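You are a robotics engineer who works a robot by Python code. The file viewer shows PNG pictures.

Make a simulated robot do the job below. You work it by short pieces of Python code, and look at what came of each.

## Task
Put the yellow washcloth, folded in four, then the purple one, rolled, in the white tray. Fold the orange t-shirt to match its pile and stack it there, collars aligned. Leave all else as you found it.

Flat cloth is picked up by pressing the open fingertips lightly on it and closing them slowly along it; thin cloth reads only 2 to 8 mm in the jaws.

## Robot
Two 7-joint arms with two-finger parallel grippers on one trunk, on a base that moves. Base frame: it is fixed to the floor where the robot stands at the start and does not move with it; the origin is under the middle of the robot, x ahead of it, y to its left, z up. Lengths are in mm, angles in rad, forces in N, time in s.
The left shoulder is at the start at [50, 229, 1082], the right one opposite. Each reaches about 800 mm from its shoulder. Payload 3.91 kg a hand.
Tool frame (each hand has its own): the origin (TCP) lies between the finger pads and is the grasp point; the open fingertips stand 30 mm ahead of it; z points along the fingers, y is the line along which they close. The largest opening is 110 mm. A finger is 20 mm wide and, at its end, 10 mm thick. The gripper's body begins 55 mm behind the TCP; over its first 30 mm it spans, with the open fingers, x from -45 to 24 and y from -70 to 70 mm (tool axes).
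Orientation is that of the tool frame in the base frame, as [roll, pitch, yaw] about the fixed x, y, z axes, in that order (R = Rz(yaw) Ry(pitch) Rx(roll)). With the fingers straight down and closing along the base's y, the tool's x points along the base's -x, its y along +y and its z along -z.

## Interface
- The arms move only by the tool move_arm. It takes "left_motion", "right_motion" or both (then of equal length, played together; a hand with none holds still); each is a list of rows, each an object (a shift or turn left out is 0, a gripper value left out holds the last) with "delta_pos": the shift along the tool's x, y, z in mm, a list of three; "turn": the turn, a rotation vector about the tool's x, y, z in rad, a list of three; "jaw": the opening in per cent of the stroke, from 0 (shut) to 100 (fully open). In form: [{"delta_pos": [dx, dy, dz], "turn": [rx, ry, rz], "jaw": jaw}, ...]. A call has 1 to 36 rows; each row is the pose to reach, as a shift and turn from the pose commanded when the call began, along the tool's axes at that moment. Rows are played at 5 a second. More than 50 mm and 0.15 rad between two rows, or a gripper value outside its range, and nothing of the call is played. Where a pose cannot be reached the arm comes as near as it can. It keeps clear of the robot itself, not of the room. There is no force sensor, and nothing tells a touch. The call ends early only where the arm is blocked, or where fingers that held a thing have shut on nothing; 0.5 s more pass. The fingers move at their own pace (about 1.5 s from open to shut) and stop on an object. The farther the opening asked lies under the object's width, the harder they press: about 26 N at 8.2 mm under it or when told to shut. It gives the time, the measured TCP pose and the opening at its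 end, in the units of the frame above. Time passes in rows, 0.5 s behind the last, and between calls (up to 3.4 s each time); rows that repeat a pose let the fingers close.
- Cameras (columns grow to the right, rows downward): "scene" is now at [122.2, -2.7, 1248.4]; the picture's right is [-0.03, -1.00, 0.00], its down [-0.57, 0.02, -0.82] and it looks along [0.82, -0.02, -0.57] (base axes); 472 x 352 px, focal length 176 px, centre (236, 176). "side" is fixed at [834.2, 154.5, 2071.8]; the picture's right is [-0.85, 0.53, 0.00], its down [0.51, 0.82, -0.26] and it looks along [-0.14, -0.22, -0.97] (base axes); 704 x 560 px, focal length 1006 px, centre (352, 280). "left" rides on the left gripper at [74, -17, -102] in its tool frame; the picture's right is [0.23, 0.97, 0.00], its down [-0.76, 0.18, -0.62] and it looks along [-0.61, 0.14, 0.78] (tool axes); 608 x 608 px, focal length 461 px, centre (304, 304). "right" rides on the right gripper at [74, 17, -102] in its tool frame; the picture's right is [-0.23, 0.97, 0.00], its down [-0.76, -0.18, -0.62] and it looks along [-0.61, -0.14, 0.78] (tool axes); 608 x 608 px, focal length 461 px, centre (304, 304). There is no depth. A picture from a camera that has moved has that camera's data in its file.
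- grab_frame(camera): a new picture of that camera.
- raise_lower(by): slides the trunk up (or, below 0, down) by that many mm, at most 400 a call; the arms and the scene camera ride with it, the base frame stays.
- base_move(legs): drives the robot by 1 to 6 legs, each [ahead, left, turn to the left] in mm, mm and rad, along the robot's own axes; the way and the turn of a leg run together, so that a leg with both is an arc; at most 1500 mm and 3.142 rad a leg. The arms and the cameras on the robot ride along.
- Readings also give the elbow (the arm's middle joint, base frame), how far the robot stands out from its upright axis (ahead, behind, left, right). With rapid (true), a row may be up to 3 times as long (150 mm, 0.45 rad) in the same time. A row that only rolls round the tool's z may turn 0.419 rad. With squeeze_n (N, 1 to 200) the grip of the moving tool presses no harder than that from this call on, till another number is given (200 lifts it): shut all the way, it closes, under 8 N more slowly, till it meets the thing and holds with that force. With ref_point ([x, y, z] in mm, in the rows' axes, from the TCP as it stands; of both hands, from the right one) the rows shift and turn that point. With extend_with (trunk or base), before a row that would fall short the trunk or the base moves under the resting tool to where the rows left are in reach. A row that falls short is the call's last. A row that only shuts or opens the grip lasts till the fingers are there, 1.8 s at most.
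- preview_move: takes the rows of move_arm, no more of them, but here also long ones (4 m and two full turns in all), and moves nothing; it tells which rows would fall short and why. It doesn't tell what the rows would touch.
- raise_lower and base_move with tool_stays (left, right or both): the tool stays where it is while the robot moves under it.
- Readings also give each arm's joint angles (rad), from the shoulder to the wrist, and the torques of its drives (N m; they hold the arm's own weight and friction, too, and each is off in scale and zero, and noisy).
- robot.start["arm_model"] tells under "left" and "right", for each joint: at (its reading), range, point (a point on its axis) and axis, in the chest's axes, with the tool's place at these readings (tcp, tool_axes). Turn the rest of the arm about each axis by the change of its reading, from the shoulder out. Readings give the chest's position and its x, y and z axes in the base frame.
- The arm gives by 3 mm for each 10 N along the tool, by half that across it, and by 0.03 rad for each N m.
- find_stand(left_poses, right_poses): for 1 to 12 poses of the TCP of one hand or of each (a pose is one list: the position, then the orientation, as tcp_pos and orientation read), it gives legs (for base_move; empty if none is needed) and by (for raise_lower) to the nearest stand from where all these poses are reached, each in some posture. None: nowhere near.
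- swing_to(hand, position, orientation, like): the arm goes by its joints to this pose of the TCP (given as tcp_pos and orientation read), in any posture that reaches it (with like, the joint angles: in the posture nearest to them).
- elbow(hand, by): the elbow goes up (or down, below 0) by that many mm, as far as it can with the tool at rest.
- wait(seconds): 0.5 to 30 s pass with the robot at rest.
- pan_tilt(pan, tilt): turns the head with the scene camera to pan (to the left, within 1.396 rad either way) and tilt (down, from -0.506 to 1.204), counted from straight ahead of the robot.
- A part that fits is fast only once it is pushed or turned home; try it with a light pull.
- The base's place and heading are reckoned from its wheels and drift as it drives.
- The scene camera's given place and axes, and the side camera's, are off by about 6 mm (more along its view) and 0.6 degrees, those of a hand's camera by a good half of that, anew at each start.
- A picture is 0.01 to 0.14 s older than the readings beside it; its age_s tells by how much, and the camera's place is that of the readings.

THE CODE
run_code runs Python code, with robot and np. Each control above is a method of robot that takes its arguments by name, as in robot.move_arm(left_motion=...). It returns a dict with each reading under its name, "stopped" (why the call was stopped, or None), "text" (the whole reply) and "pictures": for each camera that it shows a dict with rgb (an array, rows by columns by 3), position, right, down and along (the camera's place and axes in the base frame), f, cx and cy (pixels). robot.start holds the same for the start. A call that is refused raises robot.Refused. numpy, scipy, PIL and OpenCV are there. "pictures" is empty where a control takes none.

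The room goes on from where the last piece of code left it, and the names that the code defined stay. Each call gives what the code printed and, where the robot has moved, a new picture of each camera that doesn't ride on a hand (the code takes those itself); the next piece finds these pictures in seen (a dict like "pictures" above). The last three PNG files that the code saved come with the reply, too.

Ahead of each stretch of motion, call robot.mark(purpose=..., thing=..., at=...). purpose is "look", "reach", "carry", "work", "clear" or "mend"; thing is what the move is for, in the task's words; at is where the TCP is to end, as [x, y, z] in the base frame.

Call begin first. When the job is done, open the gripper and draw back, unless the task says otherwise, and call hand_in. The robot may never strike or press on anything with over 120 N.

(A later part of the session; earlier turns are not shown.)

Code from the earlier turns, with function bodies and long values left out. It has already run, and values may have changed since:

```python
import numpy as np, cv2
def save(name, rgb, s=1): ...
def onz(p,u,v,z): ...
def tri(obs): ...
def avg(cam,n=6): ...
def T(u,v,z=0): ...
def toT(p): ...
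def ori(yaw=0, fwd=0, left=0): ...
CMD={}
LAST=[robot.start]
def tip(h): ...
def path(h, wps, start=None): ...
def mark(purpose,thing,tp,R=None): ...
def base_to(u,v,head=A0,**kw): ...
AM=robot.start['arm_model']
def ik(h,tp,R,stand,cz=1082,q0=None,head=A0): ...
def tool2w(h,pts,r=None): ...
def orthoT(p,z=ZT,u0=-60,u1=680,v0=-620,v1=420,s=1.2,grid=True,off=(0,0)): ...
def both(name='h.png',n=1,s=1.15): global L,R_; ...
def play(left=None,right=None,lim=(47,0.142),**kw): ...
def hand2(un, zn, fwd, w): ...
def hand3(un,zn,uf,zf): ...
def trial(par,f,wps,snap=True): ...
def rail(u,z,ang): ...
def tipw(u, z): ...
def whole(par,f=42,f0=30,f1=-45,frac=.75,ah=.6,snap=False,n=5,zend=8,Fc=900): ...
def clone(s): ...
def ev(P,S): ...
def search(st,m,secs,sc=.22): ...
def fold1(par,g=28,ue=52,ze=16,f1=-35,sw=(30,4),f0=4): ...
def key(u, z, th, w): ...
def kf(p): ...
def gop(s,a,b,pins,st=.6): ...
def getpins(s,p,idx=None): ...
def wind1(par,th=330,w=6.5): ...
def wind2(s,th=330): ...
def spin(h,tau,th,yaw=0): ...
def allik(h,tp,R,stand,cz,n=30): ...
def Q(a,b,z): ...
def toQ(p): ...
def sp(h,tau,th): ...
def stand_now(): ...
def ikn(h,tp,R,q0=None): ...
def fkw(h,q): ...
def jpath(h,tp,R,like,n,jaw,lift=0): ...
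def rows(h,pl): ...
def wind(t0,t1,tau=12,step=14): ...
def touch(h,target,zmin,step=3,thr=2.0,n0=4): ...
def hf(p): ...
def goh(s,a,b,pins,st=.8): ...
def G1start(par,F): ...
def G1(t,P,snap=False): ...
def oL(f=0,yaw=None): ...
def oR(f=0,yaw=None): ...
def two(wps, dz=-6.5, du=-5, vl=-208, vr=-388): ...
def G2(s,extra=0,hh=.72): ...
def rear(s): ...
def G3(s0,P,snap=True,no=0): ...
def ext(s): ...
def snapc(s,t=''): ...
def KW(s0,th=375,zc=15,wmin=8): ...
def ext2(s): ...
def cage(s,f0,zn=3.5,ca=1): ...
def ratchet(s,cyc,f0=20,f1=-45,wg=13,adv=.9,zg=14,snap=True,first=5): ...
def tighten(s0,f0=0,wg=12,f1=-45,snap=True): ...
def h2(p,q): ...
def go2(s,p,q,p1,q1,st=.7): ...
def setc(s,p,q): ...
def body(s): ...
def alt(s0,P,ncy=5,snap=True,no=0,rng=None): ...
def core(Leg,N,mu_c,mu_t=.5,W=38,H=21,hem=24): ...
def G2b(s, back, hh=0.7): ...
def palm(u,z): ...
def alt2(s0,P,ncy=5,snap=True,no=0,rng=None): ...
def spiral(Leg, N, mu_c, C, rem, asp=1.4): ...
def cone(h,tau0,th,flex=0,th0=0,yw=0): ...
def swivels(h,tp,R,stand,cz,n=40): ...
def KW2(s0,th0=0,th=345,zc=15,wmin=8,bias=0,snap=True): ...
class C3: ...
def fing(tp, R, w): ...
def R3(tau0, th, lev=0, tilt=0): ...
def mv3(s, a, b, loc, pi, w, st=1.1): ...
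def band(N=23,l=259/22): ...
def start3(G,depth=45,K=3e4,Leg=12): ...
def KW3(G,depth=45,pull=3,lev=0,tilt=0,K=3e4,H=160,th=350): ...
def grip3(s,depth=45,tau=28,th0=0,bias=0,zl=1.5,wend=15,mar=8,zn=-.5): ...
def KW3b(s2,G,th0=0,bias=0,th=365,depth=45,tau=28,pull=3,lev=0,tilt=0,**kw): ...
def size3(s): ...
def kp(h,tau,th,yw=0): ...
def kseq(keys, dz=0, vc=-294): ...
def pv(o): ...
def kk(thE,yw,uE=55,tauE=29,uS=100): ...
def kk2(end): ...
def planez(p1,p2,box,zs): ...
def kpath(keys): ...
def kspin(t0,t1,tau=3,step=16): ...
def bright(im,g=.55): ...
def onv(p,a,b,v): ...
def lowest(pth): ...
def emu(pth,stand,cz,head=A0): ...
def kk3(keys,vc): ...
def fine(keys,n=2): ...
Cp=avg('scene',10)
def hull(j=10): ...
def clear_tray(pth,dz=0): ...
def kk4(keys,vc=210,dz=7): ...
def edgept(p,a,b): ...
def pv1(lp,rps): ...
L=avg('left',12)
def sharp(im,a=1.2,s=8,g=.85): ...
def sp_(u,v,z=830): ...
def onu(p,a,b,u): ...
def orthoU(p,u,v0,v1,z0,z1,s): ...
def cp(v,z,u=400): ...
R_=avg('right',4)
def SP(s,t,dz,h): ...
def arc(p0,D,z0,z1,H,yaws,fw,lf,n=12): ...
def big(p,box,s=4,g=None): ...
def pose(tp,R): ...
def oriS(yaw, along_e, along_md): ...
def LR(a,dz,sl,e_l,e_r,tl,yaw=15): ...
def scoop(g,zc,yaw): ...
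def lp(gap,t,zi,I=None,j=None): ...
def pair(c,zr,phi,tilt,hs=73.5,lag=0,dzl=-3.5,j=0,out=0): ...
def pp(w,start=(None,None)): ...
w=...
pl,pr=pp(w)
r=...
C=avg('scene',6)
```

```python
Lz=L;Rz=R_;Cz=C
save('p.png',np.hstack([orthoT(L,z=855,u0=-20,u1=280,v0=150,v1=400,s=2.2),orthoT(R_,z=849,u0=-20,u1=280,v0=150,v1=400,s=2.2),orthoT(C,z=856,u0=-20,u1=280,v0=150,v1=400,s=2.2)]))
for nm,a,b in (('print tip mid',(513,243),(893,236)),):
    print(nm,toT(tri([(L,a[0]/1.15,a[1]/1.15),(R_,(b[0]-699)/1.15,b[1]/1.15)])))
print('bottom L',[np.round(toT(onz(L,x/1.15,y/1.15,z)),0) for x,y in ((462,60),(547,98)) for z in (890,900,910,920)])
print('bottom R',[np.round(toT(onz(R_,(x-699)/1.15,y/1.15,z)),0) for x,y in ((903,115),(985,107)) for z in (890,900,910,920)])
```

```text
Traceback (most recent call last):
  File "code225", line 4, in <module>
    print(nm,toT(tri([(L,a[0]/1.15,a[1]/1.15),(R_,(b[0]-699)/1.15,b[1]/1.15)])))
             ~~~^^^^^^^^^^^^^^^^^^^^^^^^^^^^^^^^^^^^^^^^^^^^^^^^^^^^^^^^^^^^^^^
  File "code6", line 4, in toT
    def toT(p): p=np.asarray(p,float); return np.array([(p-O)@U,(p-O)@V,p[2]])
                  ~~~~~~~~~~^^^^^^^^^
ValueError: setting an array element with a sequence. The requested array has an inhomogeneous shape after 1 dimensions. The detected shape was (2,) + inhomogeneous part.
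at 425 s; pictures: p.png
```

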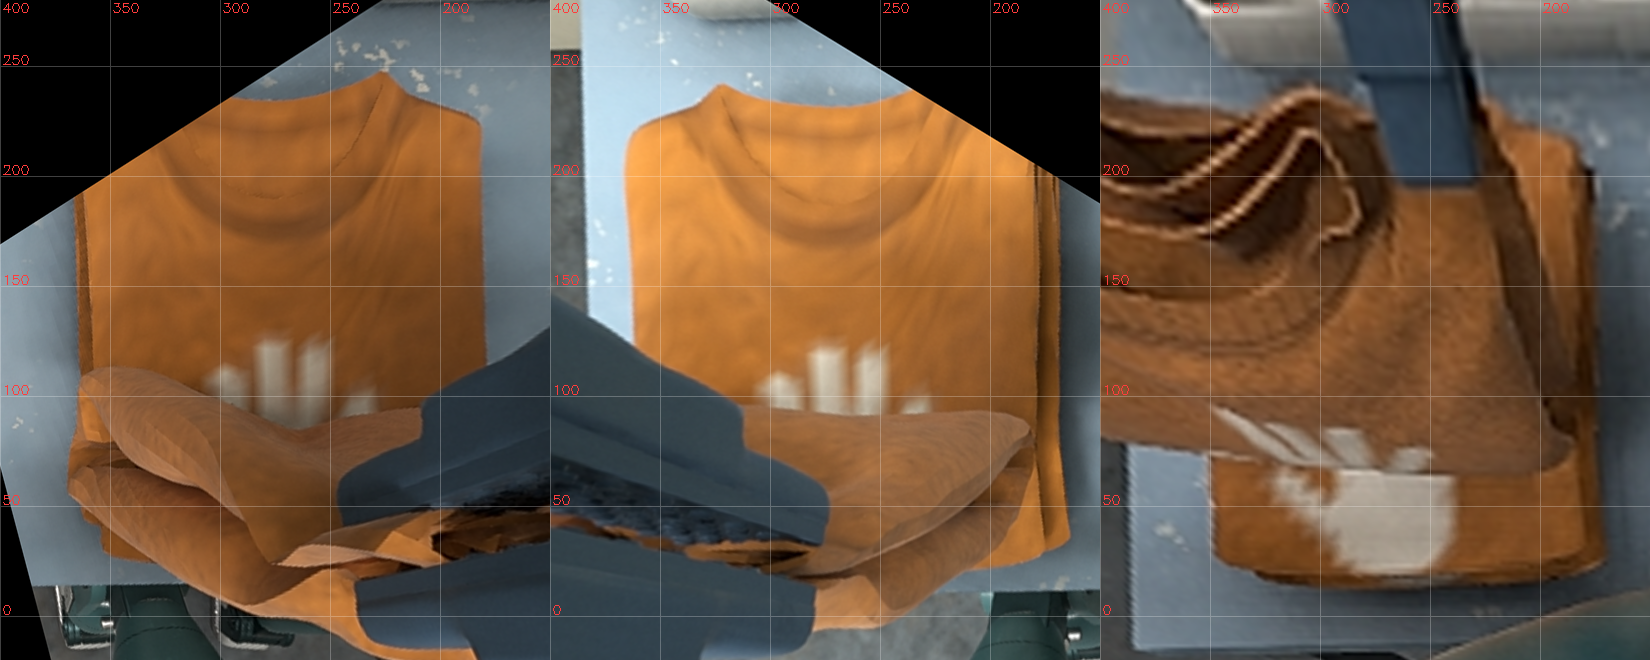

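```python
w=[(5,pair((4,267),1038,91,25,75.5,-4,-3.5)),(2,pair((0,267),1017,91,26,76,-4,-3)),(2,pair((30,267),1008,91,27,76.5,-3,-2)),(3,pair((80,268),980,91,28,76.5,-2,0))]
pl,pr=pp(w)
r=play(left=pl,right=pr,preview=True)
if 'every row' in r['text']:
    r=play(left=pl,right=pr)
    both(n=3)
    C=avg('scene',6)
    save('c.png',big(C,(60,160,300,352),4))
```

```text
{'left': (np.float64(21.7), 0.017), 'right': (np.float64(20.8), 0.018)} 12
every row is in reach
t 428.2 stopped None base [243.8, 97.3, 0.09] chest z 1154.7
  left tip(T) [ 77.59 345.03 980.61] err [-0.13  0.55  0.61] open 6.9 q [1.749, 1.007, -1.712, 2.08, 2.094, -1.758, -0.449] tq [11.16, -0.43, 4.83, -1.17, 0.51, -0.43, -0.01]
  right tip(T) [ 81.7 191.8 980. ] err [-0.66  0.21 -0.  ] open 4.8 q [1.517, 0.038, -1.45, 1.555, 2.004, -1.714, -0.017] tq [13.05, -0.26, 6.6, -0.08, 0.56, 0.02, 0.01]
at 428 s; pictures: scene, side, h.png, c.png
```

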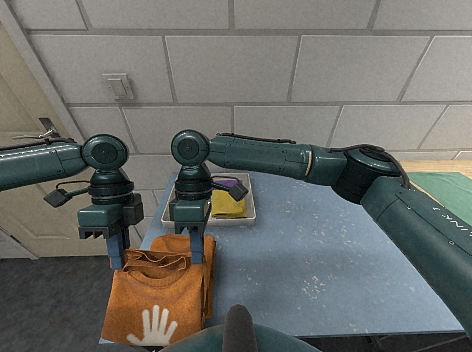

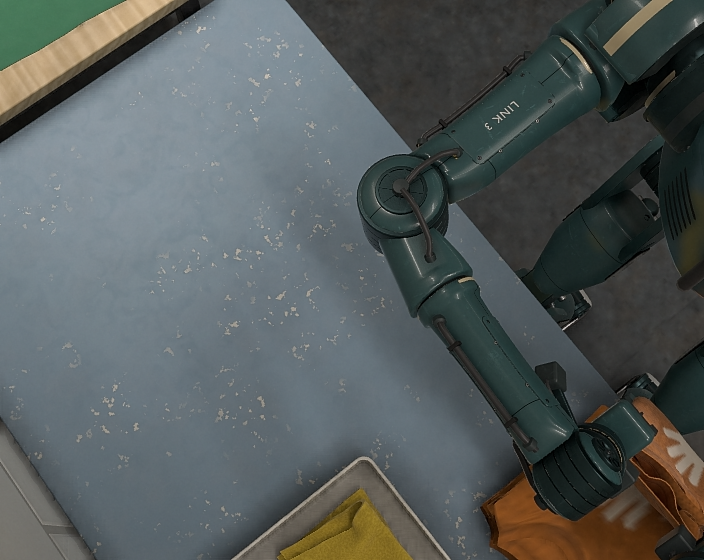

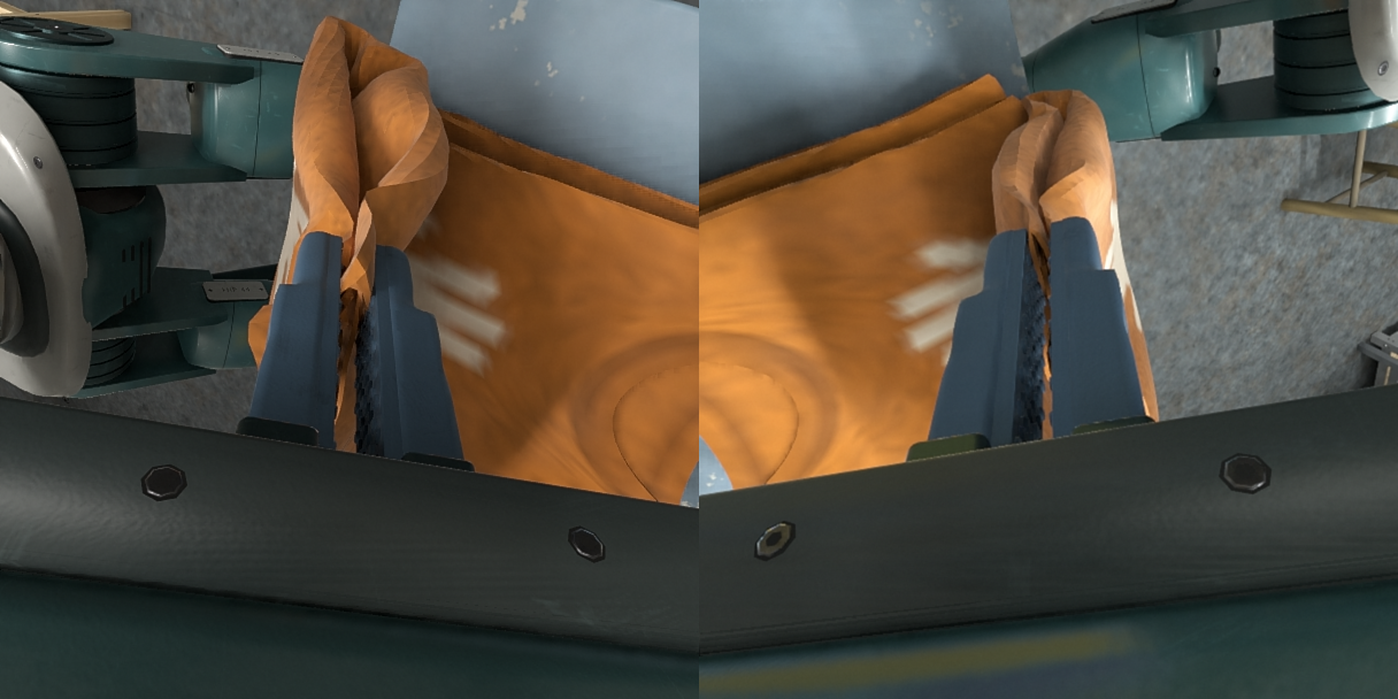

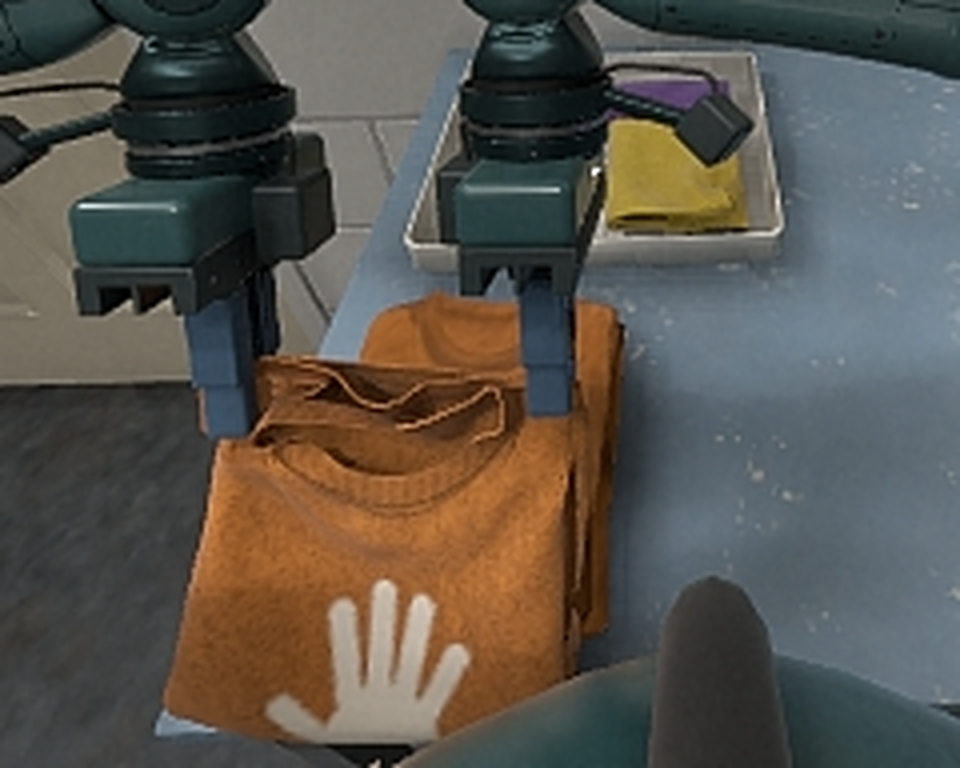

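```python
def tr(obs):
    x=tri(obs);return np.round(toT(x[0]),1),np.round(x[1],1)
print('left bottom',tr([(L,328/1.15,17/1.15),(C,60+165/4,160+708/4)]))
for z in (840,855,870): print(z,'L',np.round(toT(onz(L,328/1.15,17/1.15,z))),np.round(toT(onz(L,418/1.15,60/1.15,z))),'R',np.round(toT(onz(R_,(1078-699)/1.15,92/1.15,z-6))),np.round(toT(onz(R_,(1030-699)/1.15,97/1.15,z-6))),'C',np.round(toT(onz(C,60+165/4,160+708/4,z))),np.round(toT(onz(C,60+575/4,160+665/4,z))))
print('pile R near corner',np.round(toT(onz(R_,(1020-699)/1.15,97/1.15,849))),np.round(toT(onz(R_,(990-699)/1.15,75/1.15,815))))
# print's middle finger, mine and the pile's
print([np.round(toT(onz(C,60+385/4,160+580/4,z))) for z in (910,925,940)],[np.round(toT(onz(C,60+380/4,160+738/4,z))) for z in (850,865,880)])
save('l.png',np.hstack([big(L,(200,0,480,280),3,0.7),big(R_,(130,0,410,280),3,0.7)]))
```

```text
left bottom (array([ -7.5, 384.1, 859.8]), array([[ 2. ,  3.8],
       [-1.2,  0.8]]))
840 L [-20. 383. 840.] [ 31. 379. 840.] R [-15. 187. 834.] [ 13. 181. 834.] C [ -3. 394. 840.] [ 13. 187. 840.]
855 L [-12. 385. 855.] [ 36. 381. 855.] R [ -7. 183. 849.] [ 19. 178. 849.] C [ -5. 385. 855.] [ 10. 185. 855.]
870 L [ -4. 387. 870.] [ 41. 384. 870.] R [  1. 180. 864.] [ 26. 175. 864.] C [ -8. 377. 870.] [  6. 183. 870.]
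pile R near corner [ 24. 177. 849.] [ 24. 169. 815.]
[array([ 31., 275., 910.]), array([ 26., 269., 925.]), array([ 22., 263., 940.])] [array([-16., 277., 850.]), array([-19., 272., 865.]), array([-21., 267., 880.])]
at 428 s; pictures: l.png
```

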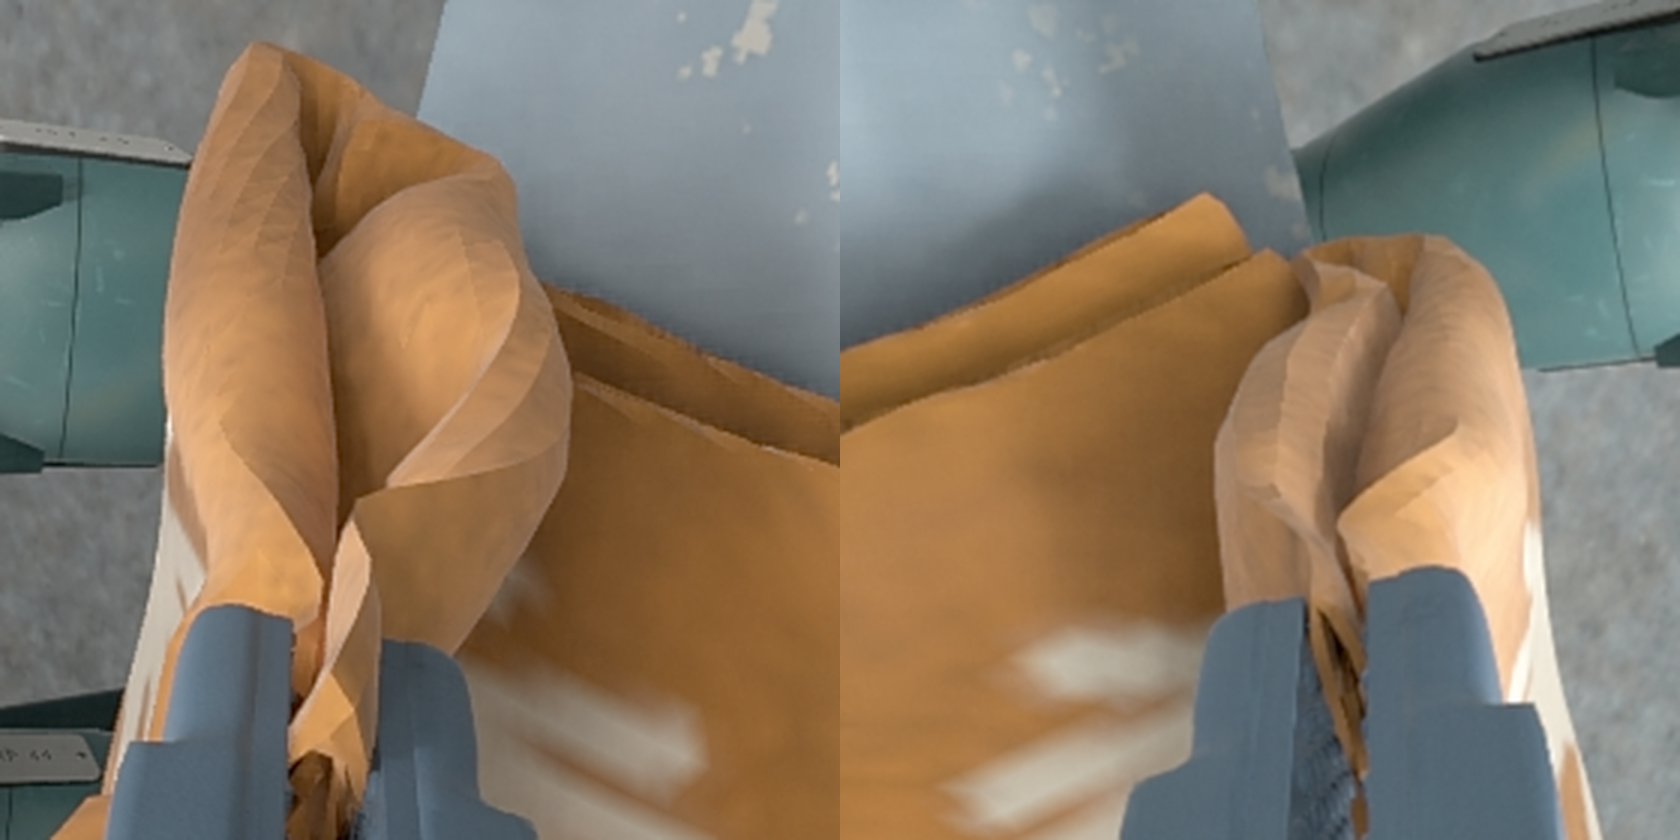

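```python
w=[(2,pair((104,257),967,91,28,76.5,-5,0)),(3,pair((143,257),932,91,29,77,-5,3)),(3,pair((172,264),897,91,30,77,-3,6))]
pl,pr=pp(w)
r=play(left=pl,right=pr,preview=True)
if 'every row' in r['text']:
    r=play(left=pl,right=pr)
    both(n=3)
    C=avg('scene',6)
    save('c.png',big(C,(60,160,300,352),4))
    save('p.png',np.hstack([orthoT(C,z=880,u0=-40,u1=280,v0=130,v1=420,s=2.4),orthoT(Cp,z=856,u0=-40,u1=280,v0=130,v1=420,s=2.4)]))
```

```text
{'left': (np.float64(17.8), 0.006), 'right': (np.float64(18.5), 0.006)} 8
every row is in reach
t 430.4 stopped None base [243.8, 97.3, 0.09] chest z 1154.9
  left tip(T) [168.08 341.46 903.22] err [-1.12  0.39  0.22] open 6.9 q [1.597, 0.785, -1.799, 1.644, 1.974, -1.698, -0.703] tq [14.13, 0.87, 5.18, -0.28, 0.25, -0.36, 0.02]
  right tip(T) [174.27 187.93 896.79] err [-0.66  0.84 -0.21] open 4.8 q [1.405, -0.054, -1.545, 1.084, 1.881, -1.749, -0.422] tq [15.04, -0.34, 5.39, 0.61, 0.41, -0.09, -0.04]
at 431 s; pictures: scene, side, h.png, c.png, p.png
```

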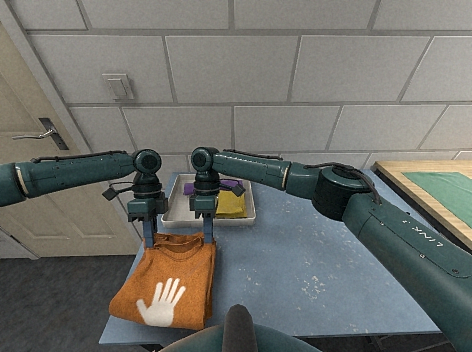

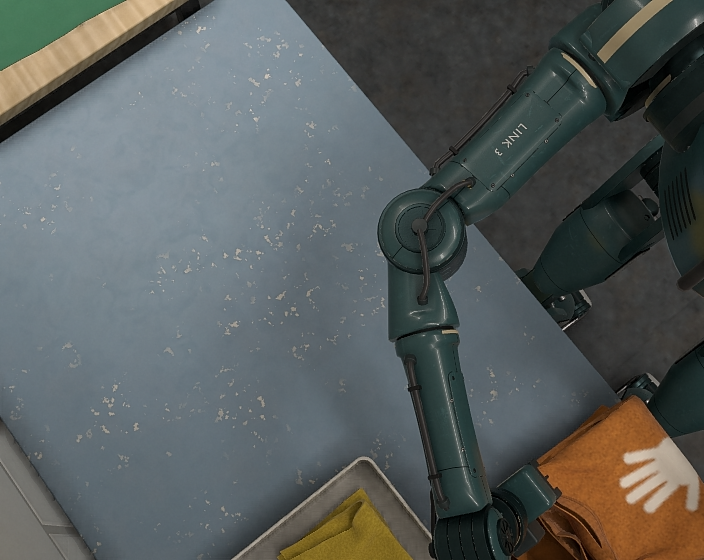

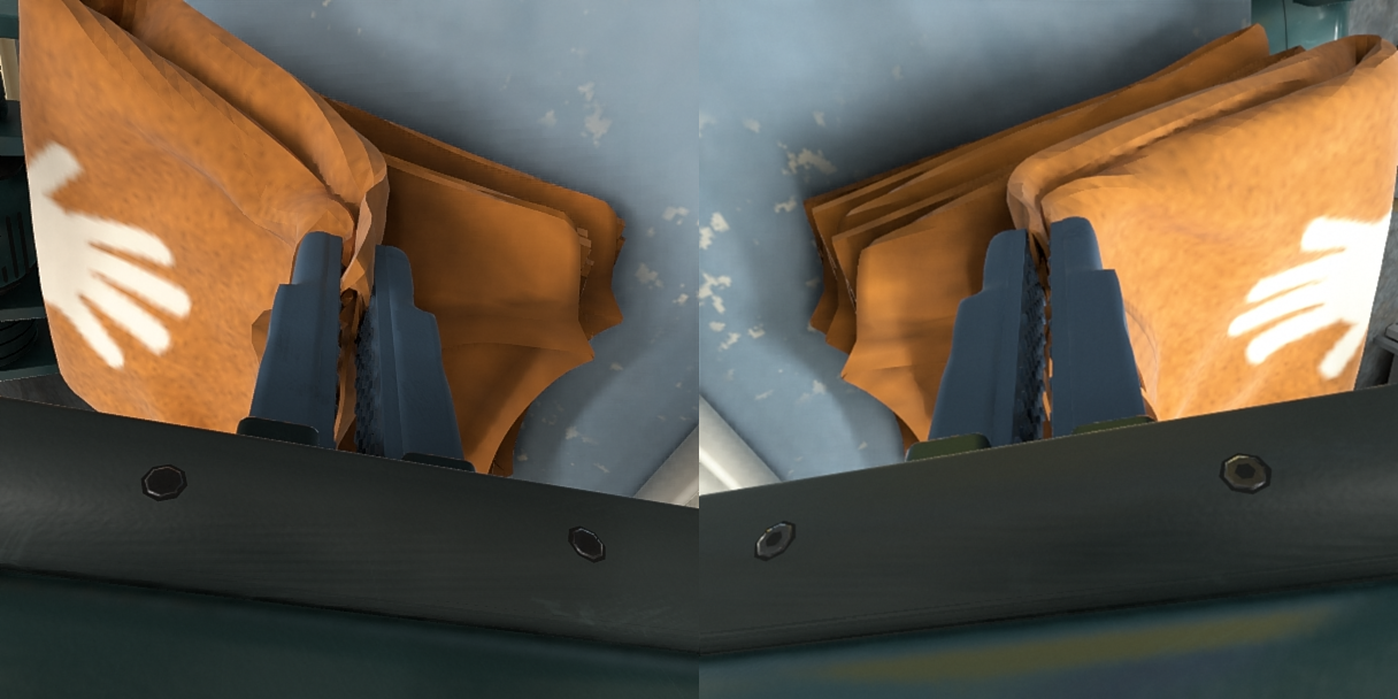

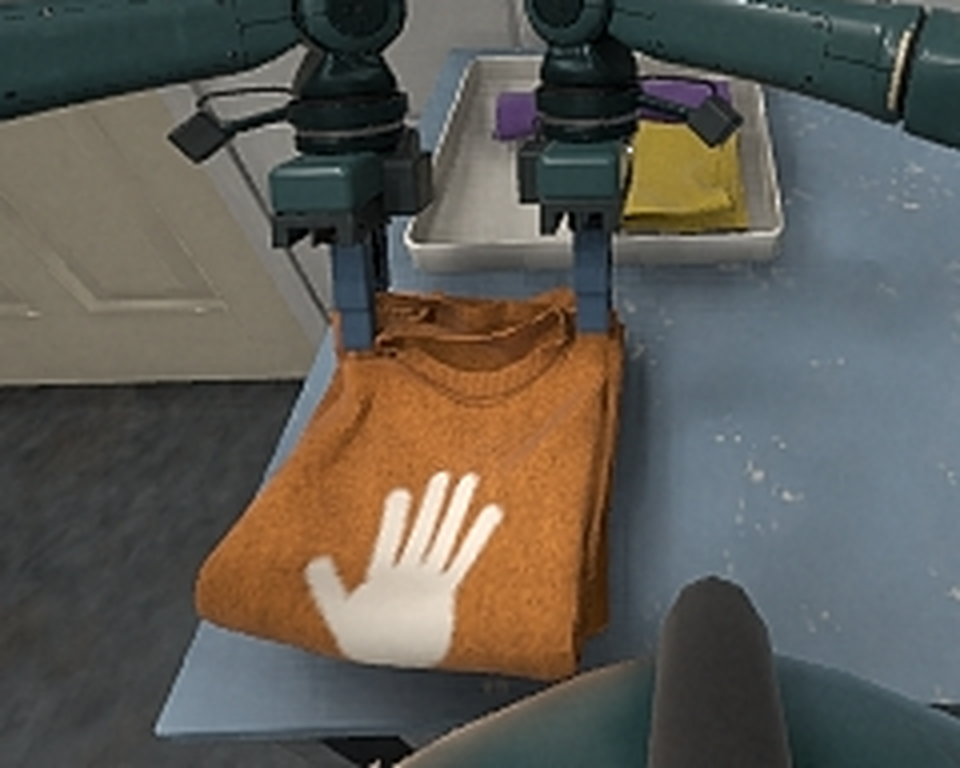

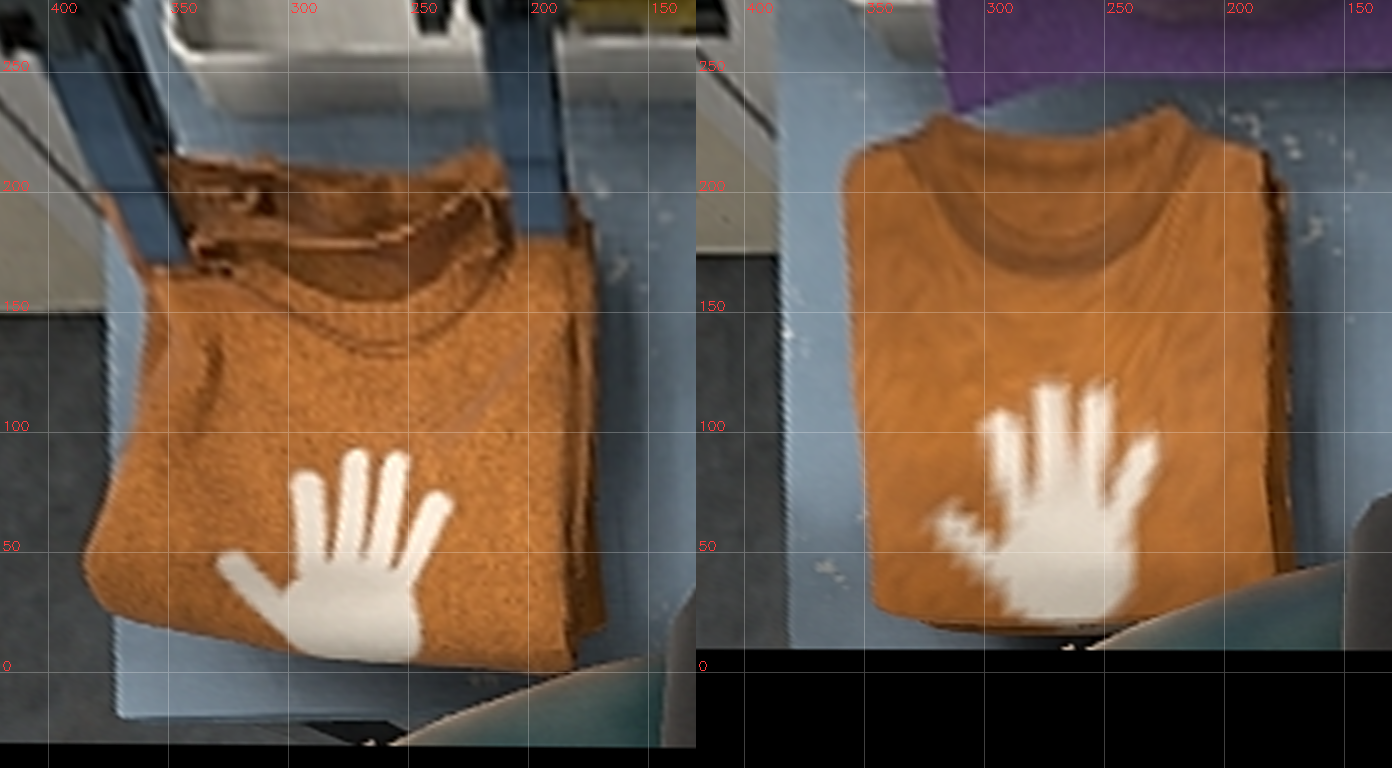

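```python
print('print tip',tr([(L,188/1.15,307/1.15),(R_,(1230-699)/1.15,329/1.15)]))
Rl=CMD['left'][1];Rr=CMD['right'][1]
pl=path('left',[(3,T(181,343,893),Rl,0),(3,T(197,346,881),Rl,0)])
pr=path('right',[(3,T(194,189,888),Rr,0),(3,T(203,192,875),Rr,0)])
r=play(left=pl,right=pr,preview=True)
if 'every row' in r['text']:
    r=play(left=pl,right=pr)
    both(n=3)
    C=avg('scene',6)
    save('p.png',np.hstack([orthoT(C,z=880,u0=-40,u1=280,v0=130,v1=420,s=2.4),orthoT(Cp,z=856,u0=-40,u1=280,v0=130,v1=420,s=2.4)]))
```

```text
print tip (array([ 87.9, 268.9, 876.7]), array([[-2.2, -0.1],
       [-2.2,  0.1]]))
{'left': (np.float64(7.3), 0), 'right': (np.float64(8.1), 0)} 6
every row is in reach
t 432.3 stopped None base [243.8, 97.3, 0.09] chest z 1154.9
  left tip(T) [195.67 346.98 882.32] err [-1.42  0.84  1.32] open 7.0 q [1.55, 0.724, -1.801, 1.492, 1.944, -1.7, -0.796] tq [13.92, 0.02, 4.85, -0.99, -0.03, -0.24, -0.05]
  right tip(T) [202.19 191.98 875.96] err [-0.8  -0.1   0.96] open 5.0 q [1.381, -0.148, -1.56, 0.843, 1.841, -1.772, -0.578] tq [14.62, -1.1, 4.13, 0.63, 0.06, -0.02, 0.0]
at 433 s; pictures: scene, side, h.png, p.png
```

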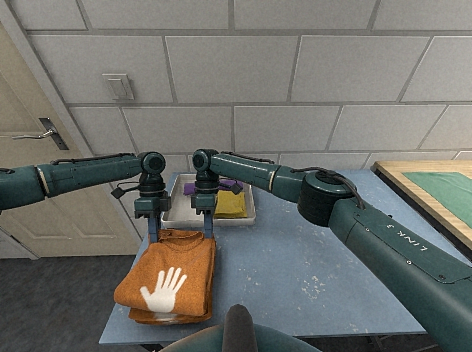

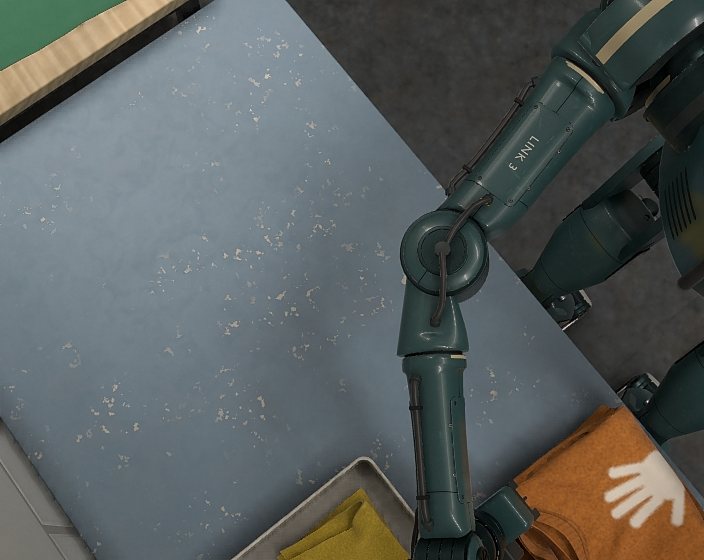

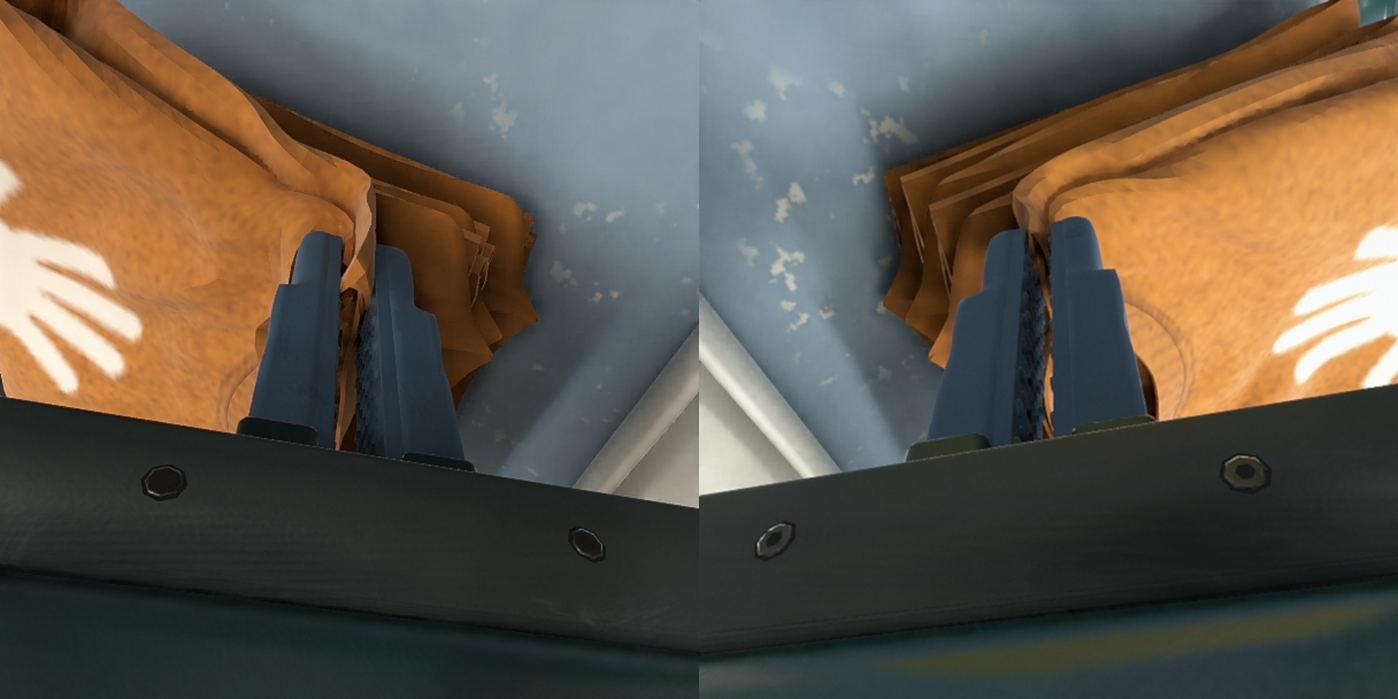

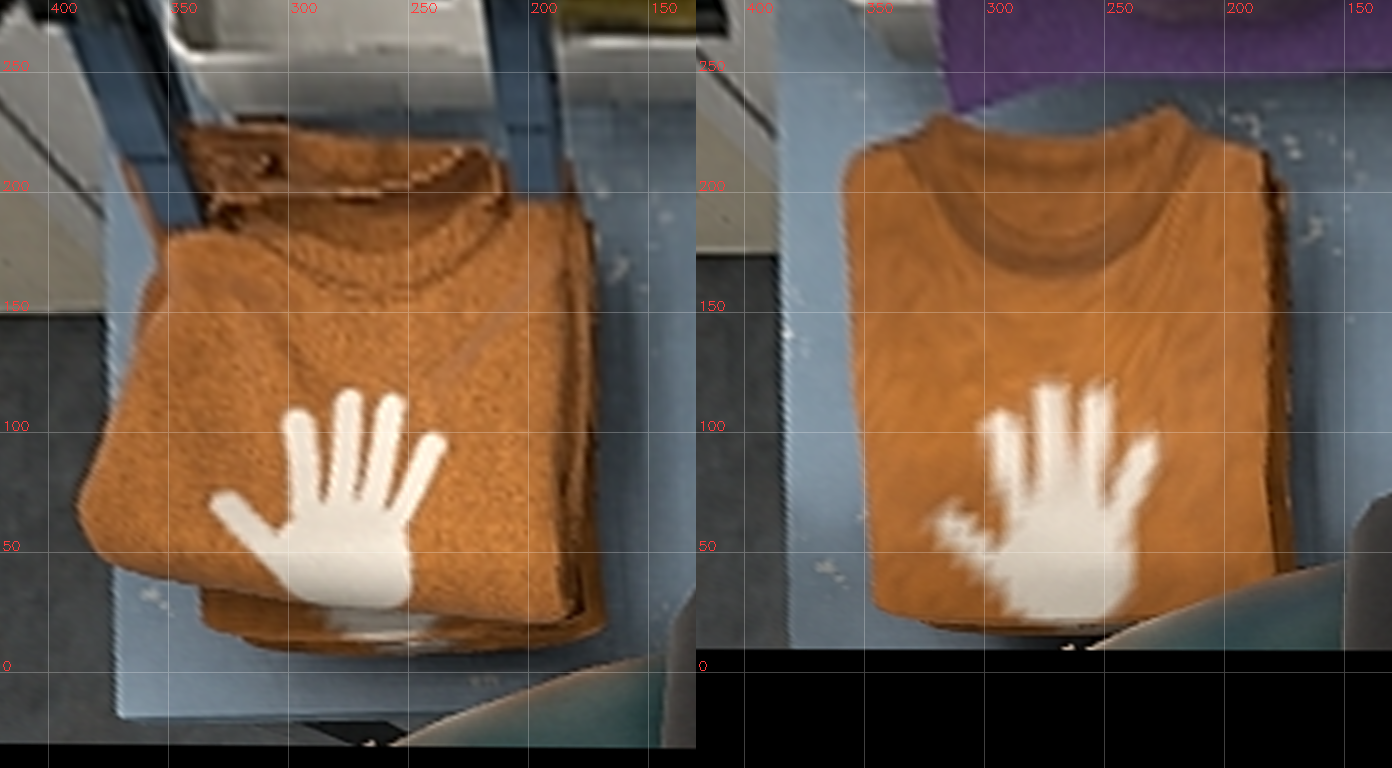

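```python
pl=path('left',[(1,T(199,346,878),Rl,0),(4,T(217,346,877),Rl,22),(2,T(234,346,880),ori(-89,-26),24),(3,T(240,350,935),ori(-89,-16),24)])
pr=path('right',[(1,T(203,192,872),Rr,0),(4,T(218,192,871),ori(91,-28),22),(2,T(234,192,874),ori(91,-22),24),(3,T(236,180,930),ori(91,-12),24)])
r=play(left=pl,right=pr,preview=True)
if 'every row' in r['text']:
    mark('clear',"orange t-shirt",pl[-1][0],pl[-1][1])
    r=play(left=pl,right=pr)
    both(n=3)
    C=avg('scene',6)
    save('p.png',np.hstack([orthoT(C,z=880,u0=-40,u1=280,v0=130,v1=420,s=2.4),orthoT(Cp,z=856,u0=-40,u1=280,v0=130,v1=420,s=2.4)]))
```

```text
{'left': (np.float64(26.9), 0.058), 'right': (np.float64(27.9), 0.058)} 10
every row is in reach
t 435.6 stopped None base [243.8, 97.3, 0.09] chest z 1155.2
  left tip(T) [239.3  350.97 935.77] err [-0.79  0.89  0.77] open 24.6 q [1.679, 0.764, -1.754, 1.557, 1.852, -1.662, -0.77] tq [13.72, -0.07, 5.13, -1.07, 0.2, -0.35, -0.11]
  right tip(T) [235.9  180.59 930.26] err [-0.16  0.57  0.26] open 22.4 q [1.541, -0.012, -1.559, 1.159, 1.731, -1.653, -0.419] tq [14.54, -0.73, 5.69, -0.31, 0.21, -0.04, -0.06]
at 436 s; pictures: scene, side, h.png, p.png
```

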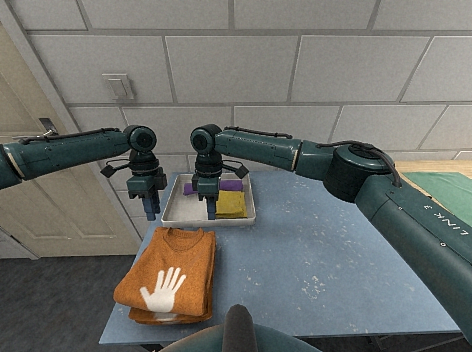

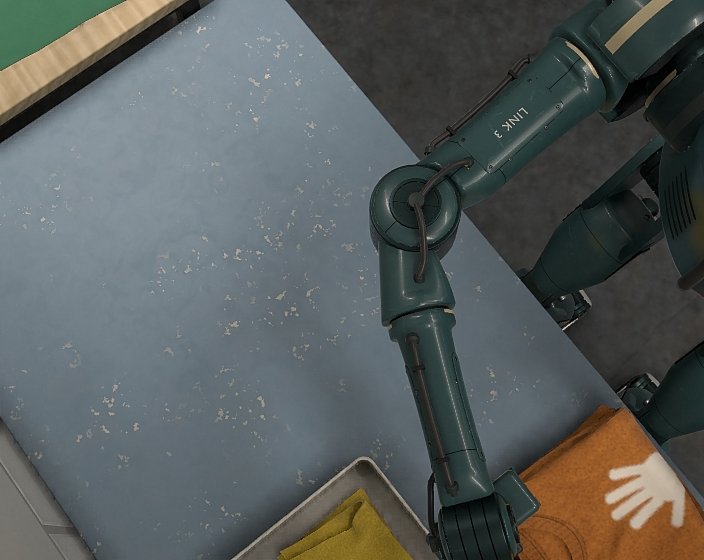

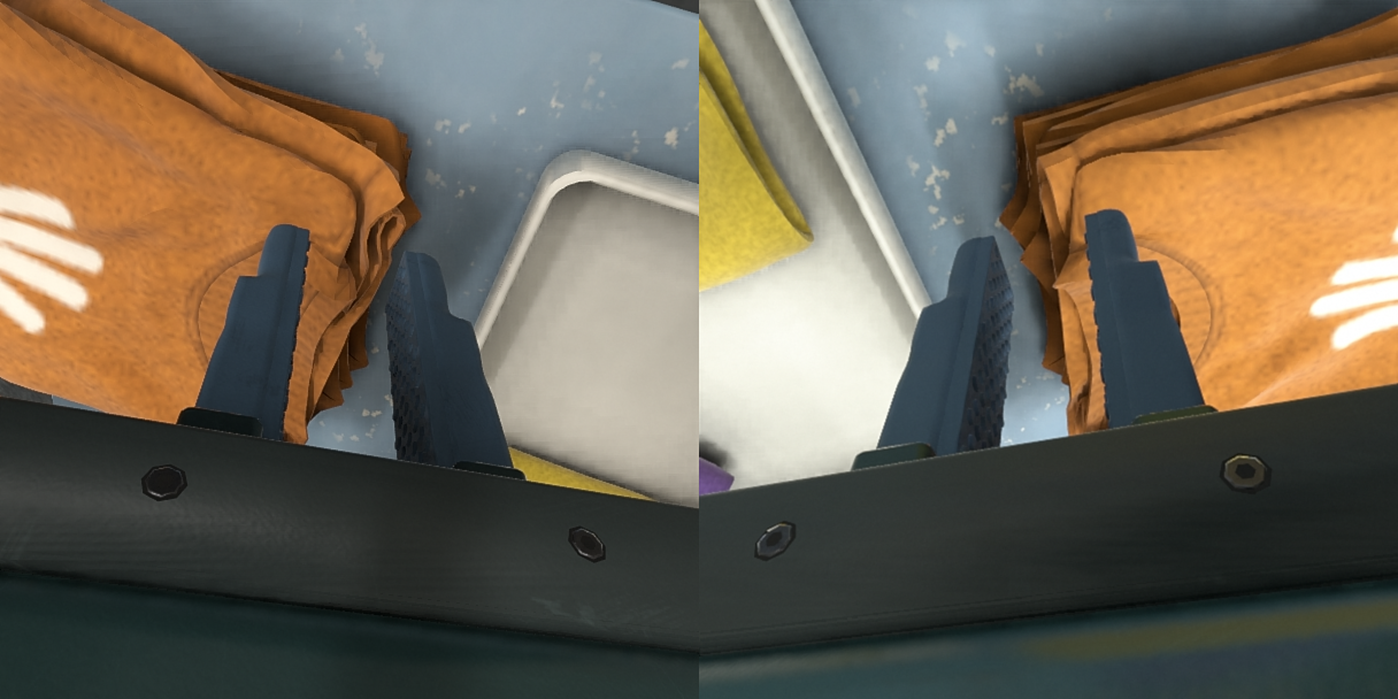

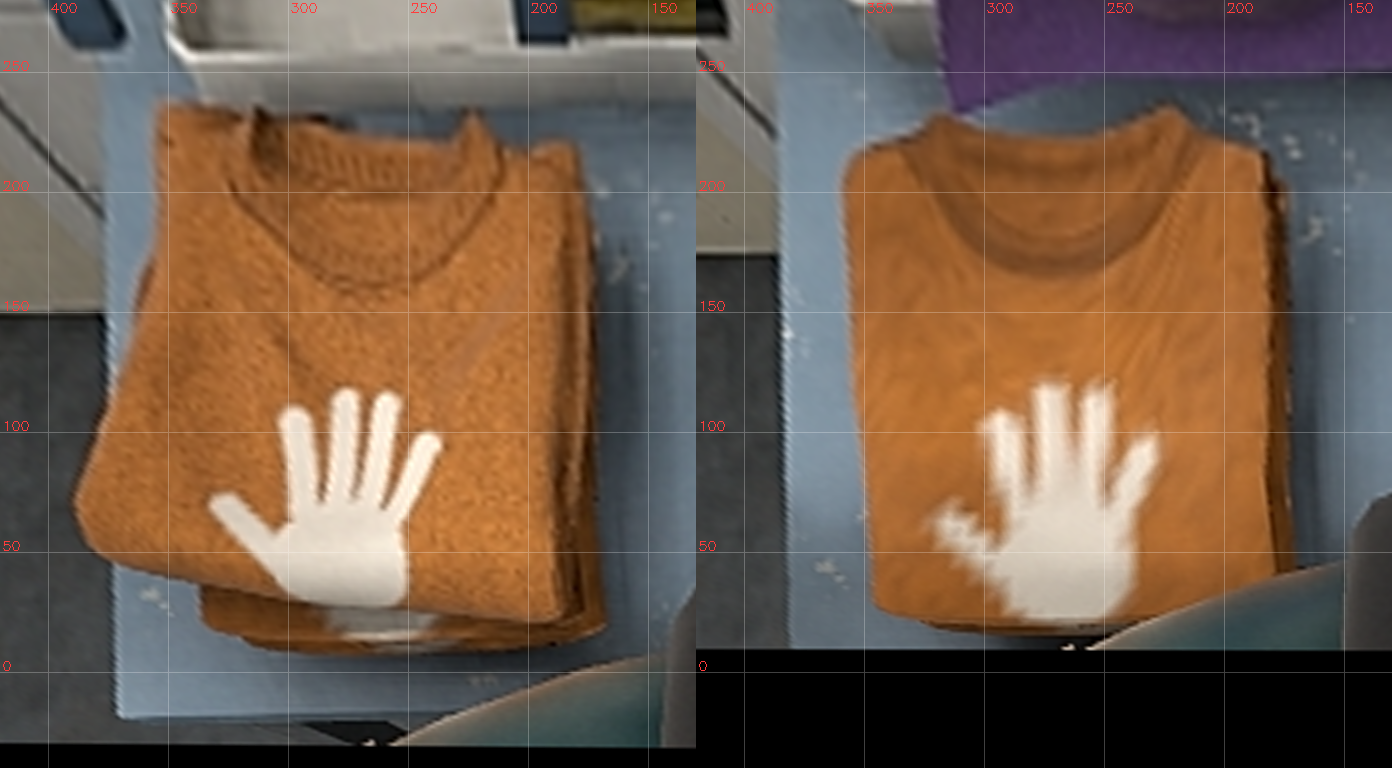

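```python
RLt=ori(-90,-12)
pl=path('left',[(4,T(160,405,945),ori(-90,-14),30),(4,T(85,418,915),RLt,30)])
pr=path('right',[(3,T(225,120,975),ori(88,-8),40),(5,T(150,-40,1010),ori(80,0),60)])
r=play(left=pl,right=pr,preview=True)
if 'every row' in r['text']:
    mark('reach',"orange t-shirt, overhanging corner",T(85,400,864),RLt)
    r=play(left=pl,right=pr)
    both(n=3)
    C=avg('scene',6);S=avg('side',4)
    save('p.png',np.hstack([orthoT(L,z=878,u0=-40,u1=280,v0=130,v1=420,s=2.2),orthoT(S,z=878,u0=-40,u1=280,v0=130,v1=420,s=2.2)]))
    save('l.png',big(L,(0,0,608,420),2,0.8))
```

```text
{'left': (np.float64(28.3), 0.01), 'right': (np.float64(44.0), 0.039)} 8
every row is in reach
t 437.7 stopped None base [243.8, 97.3, 0.09] chest z 1154.6
  left tip(T) [ 84.32 418.94 915.48] err [-0.77  0.86  0.48] open 28.6 q [1.703, 1.321, -1.806, 2.239, 1.698, -1.597, -0.653] tq [7.83, -0.92, 4.35, -0.48, 0.29, -0.33, -0.16]
  right tip(T) [ 149.55  -39.21 1010.3 ] err [-0.52  0.75  0.3 ] open 60.0 q [1.723, 0.822, -1.475, 2.129, 1.772, -1.688, -0.079] tq [10.18, -0.45, 5.32, -1.55, 0.1, -0.01, -0.02]
at 438 s; pictures: scene, side, h.png, p.png, l.png
```

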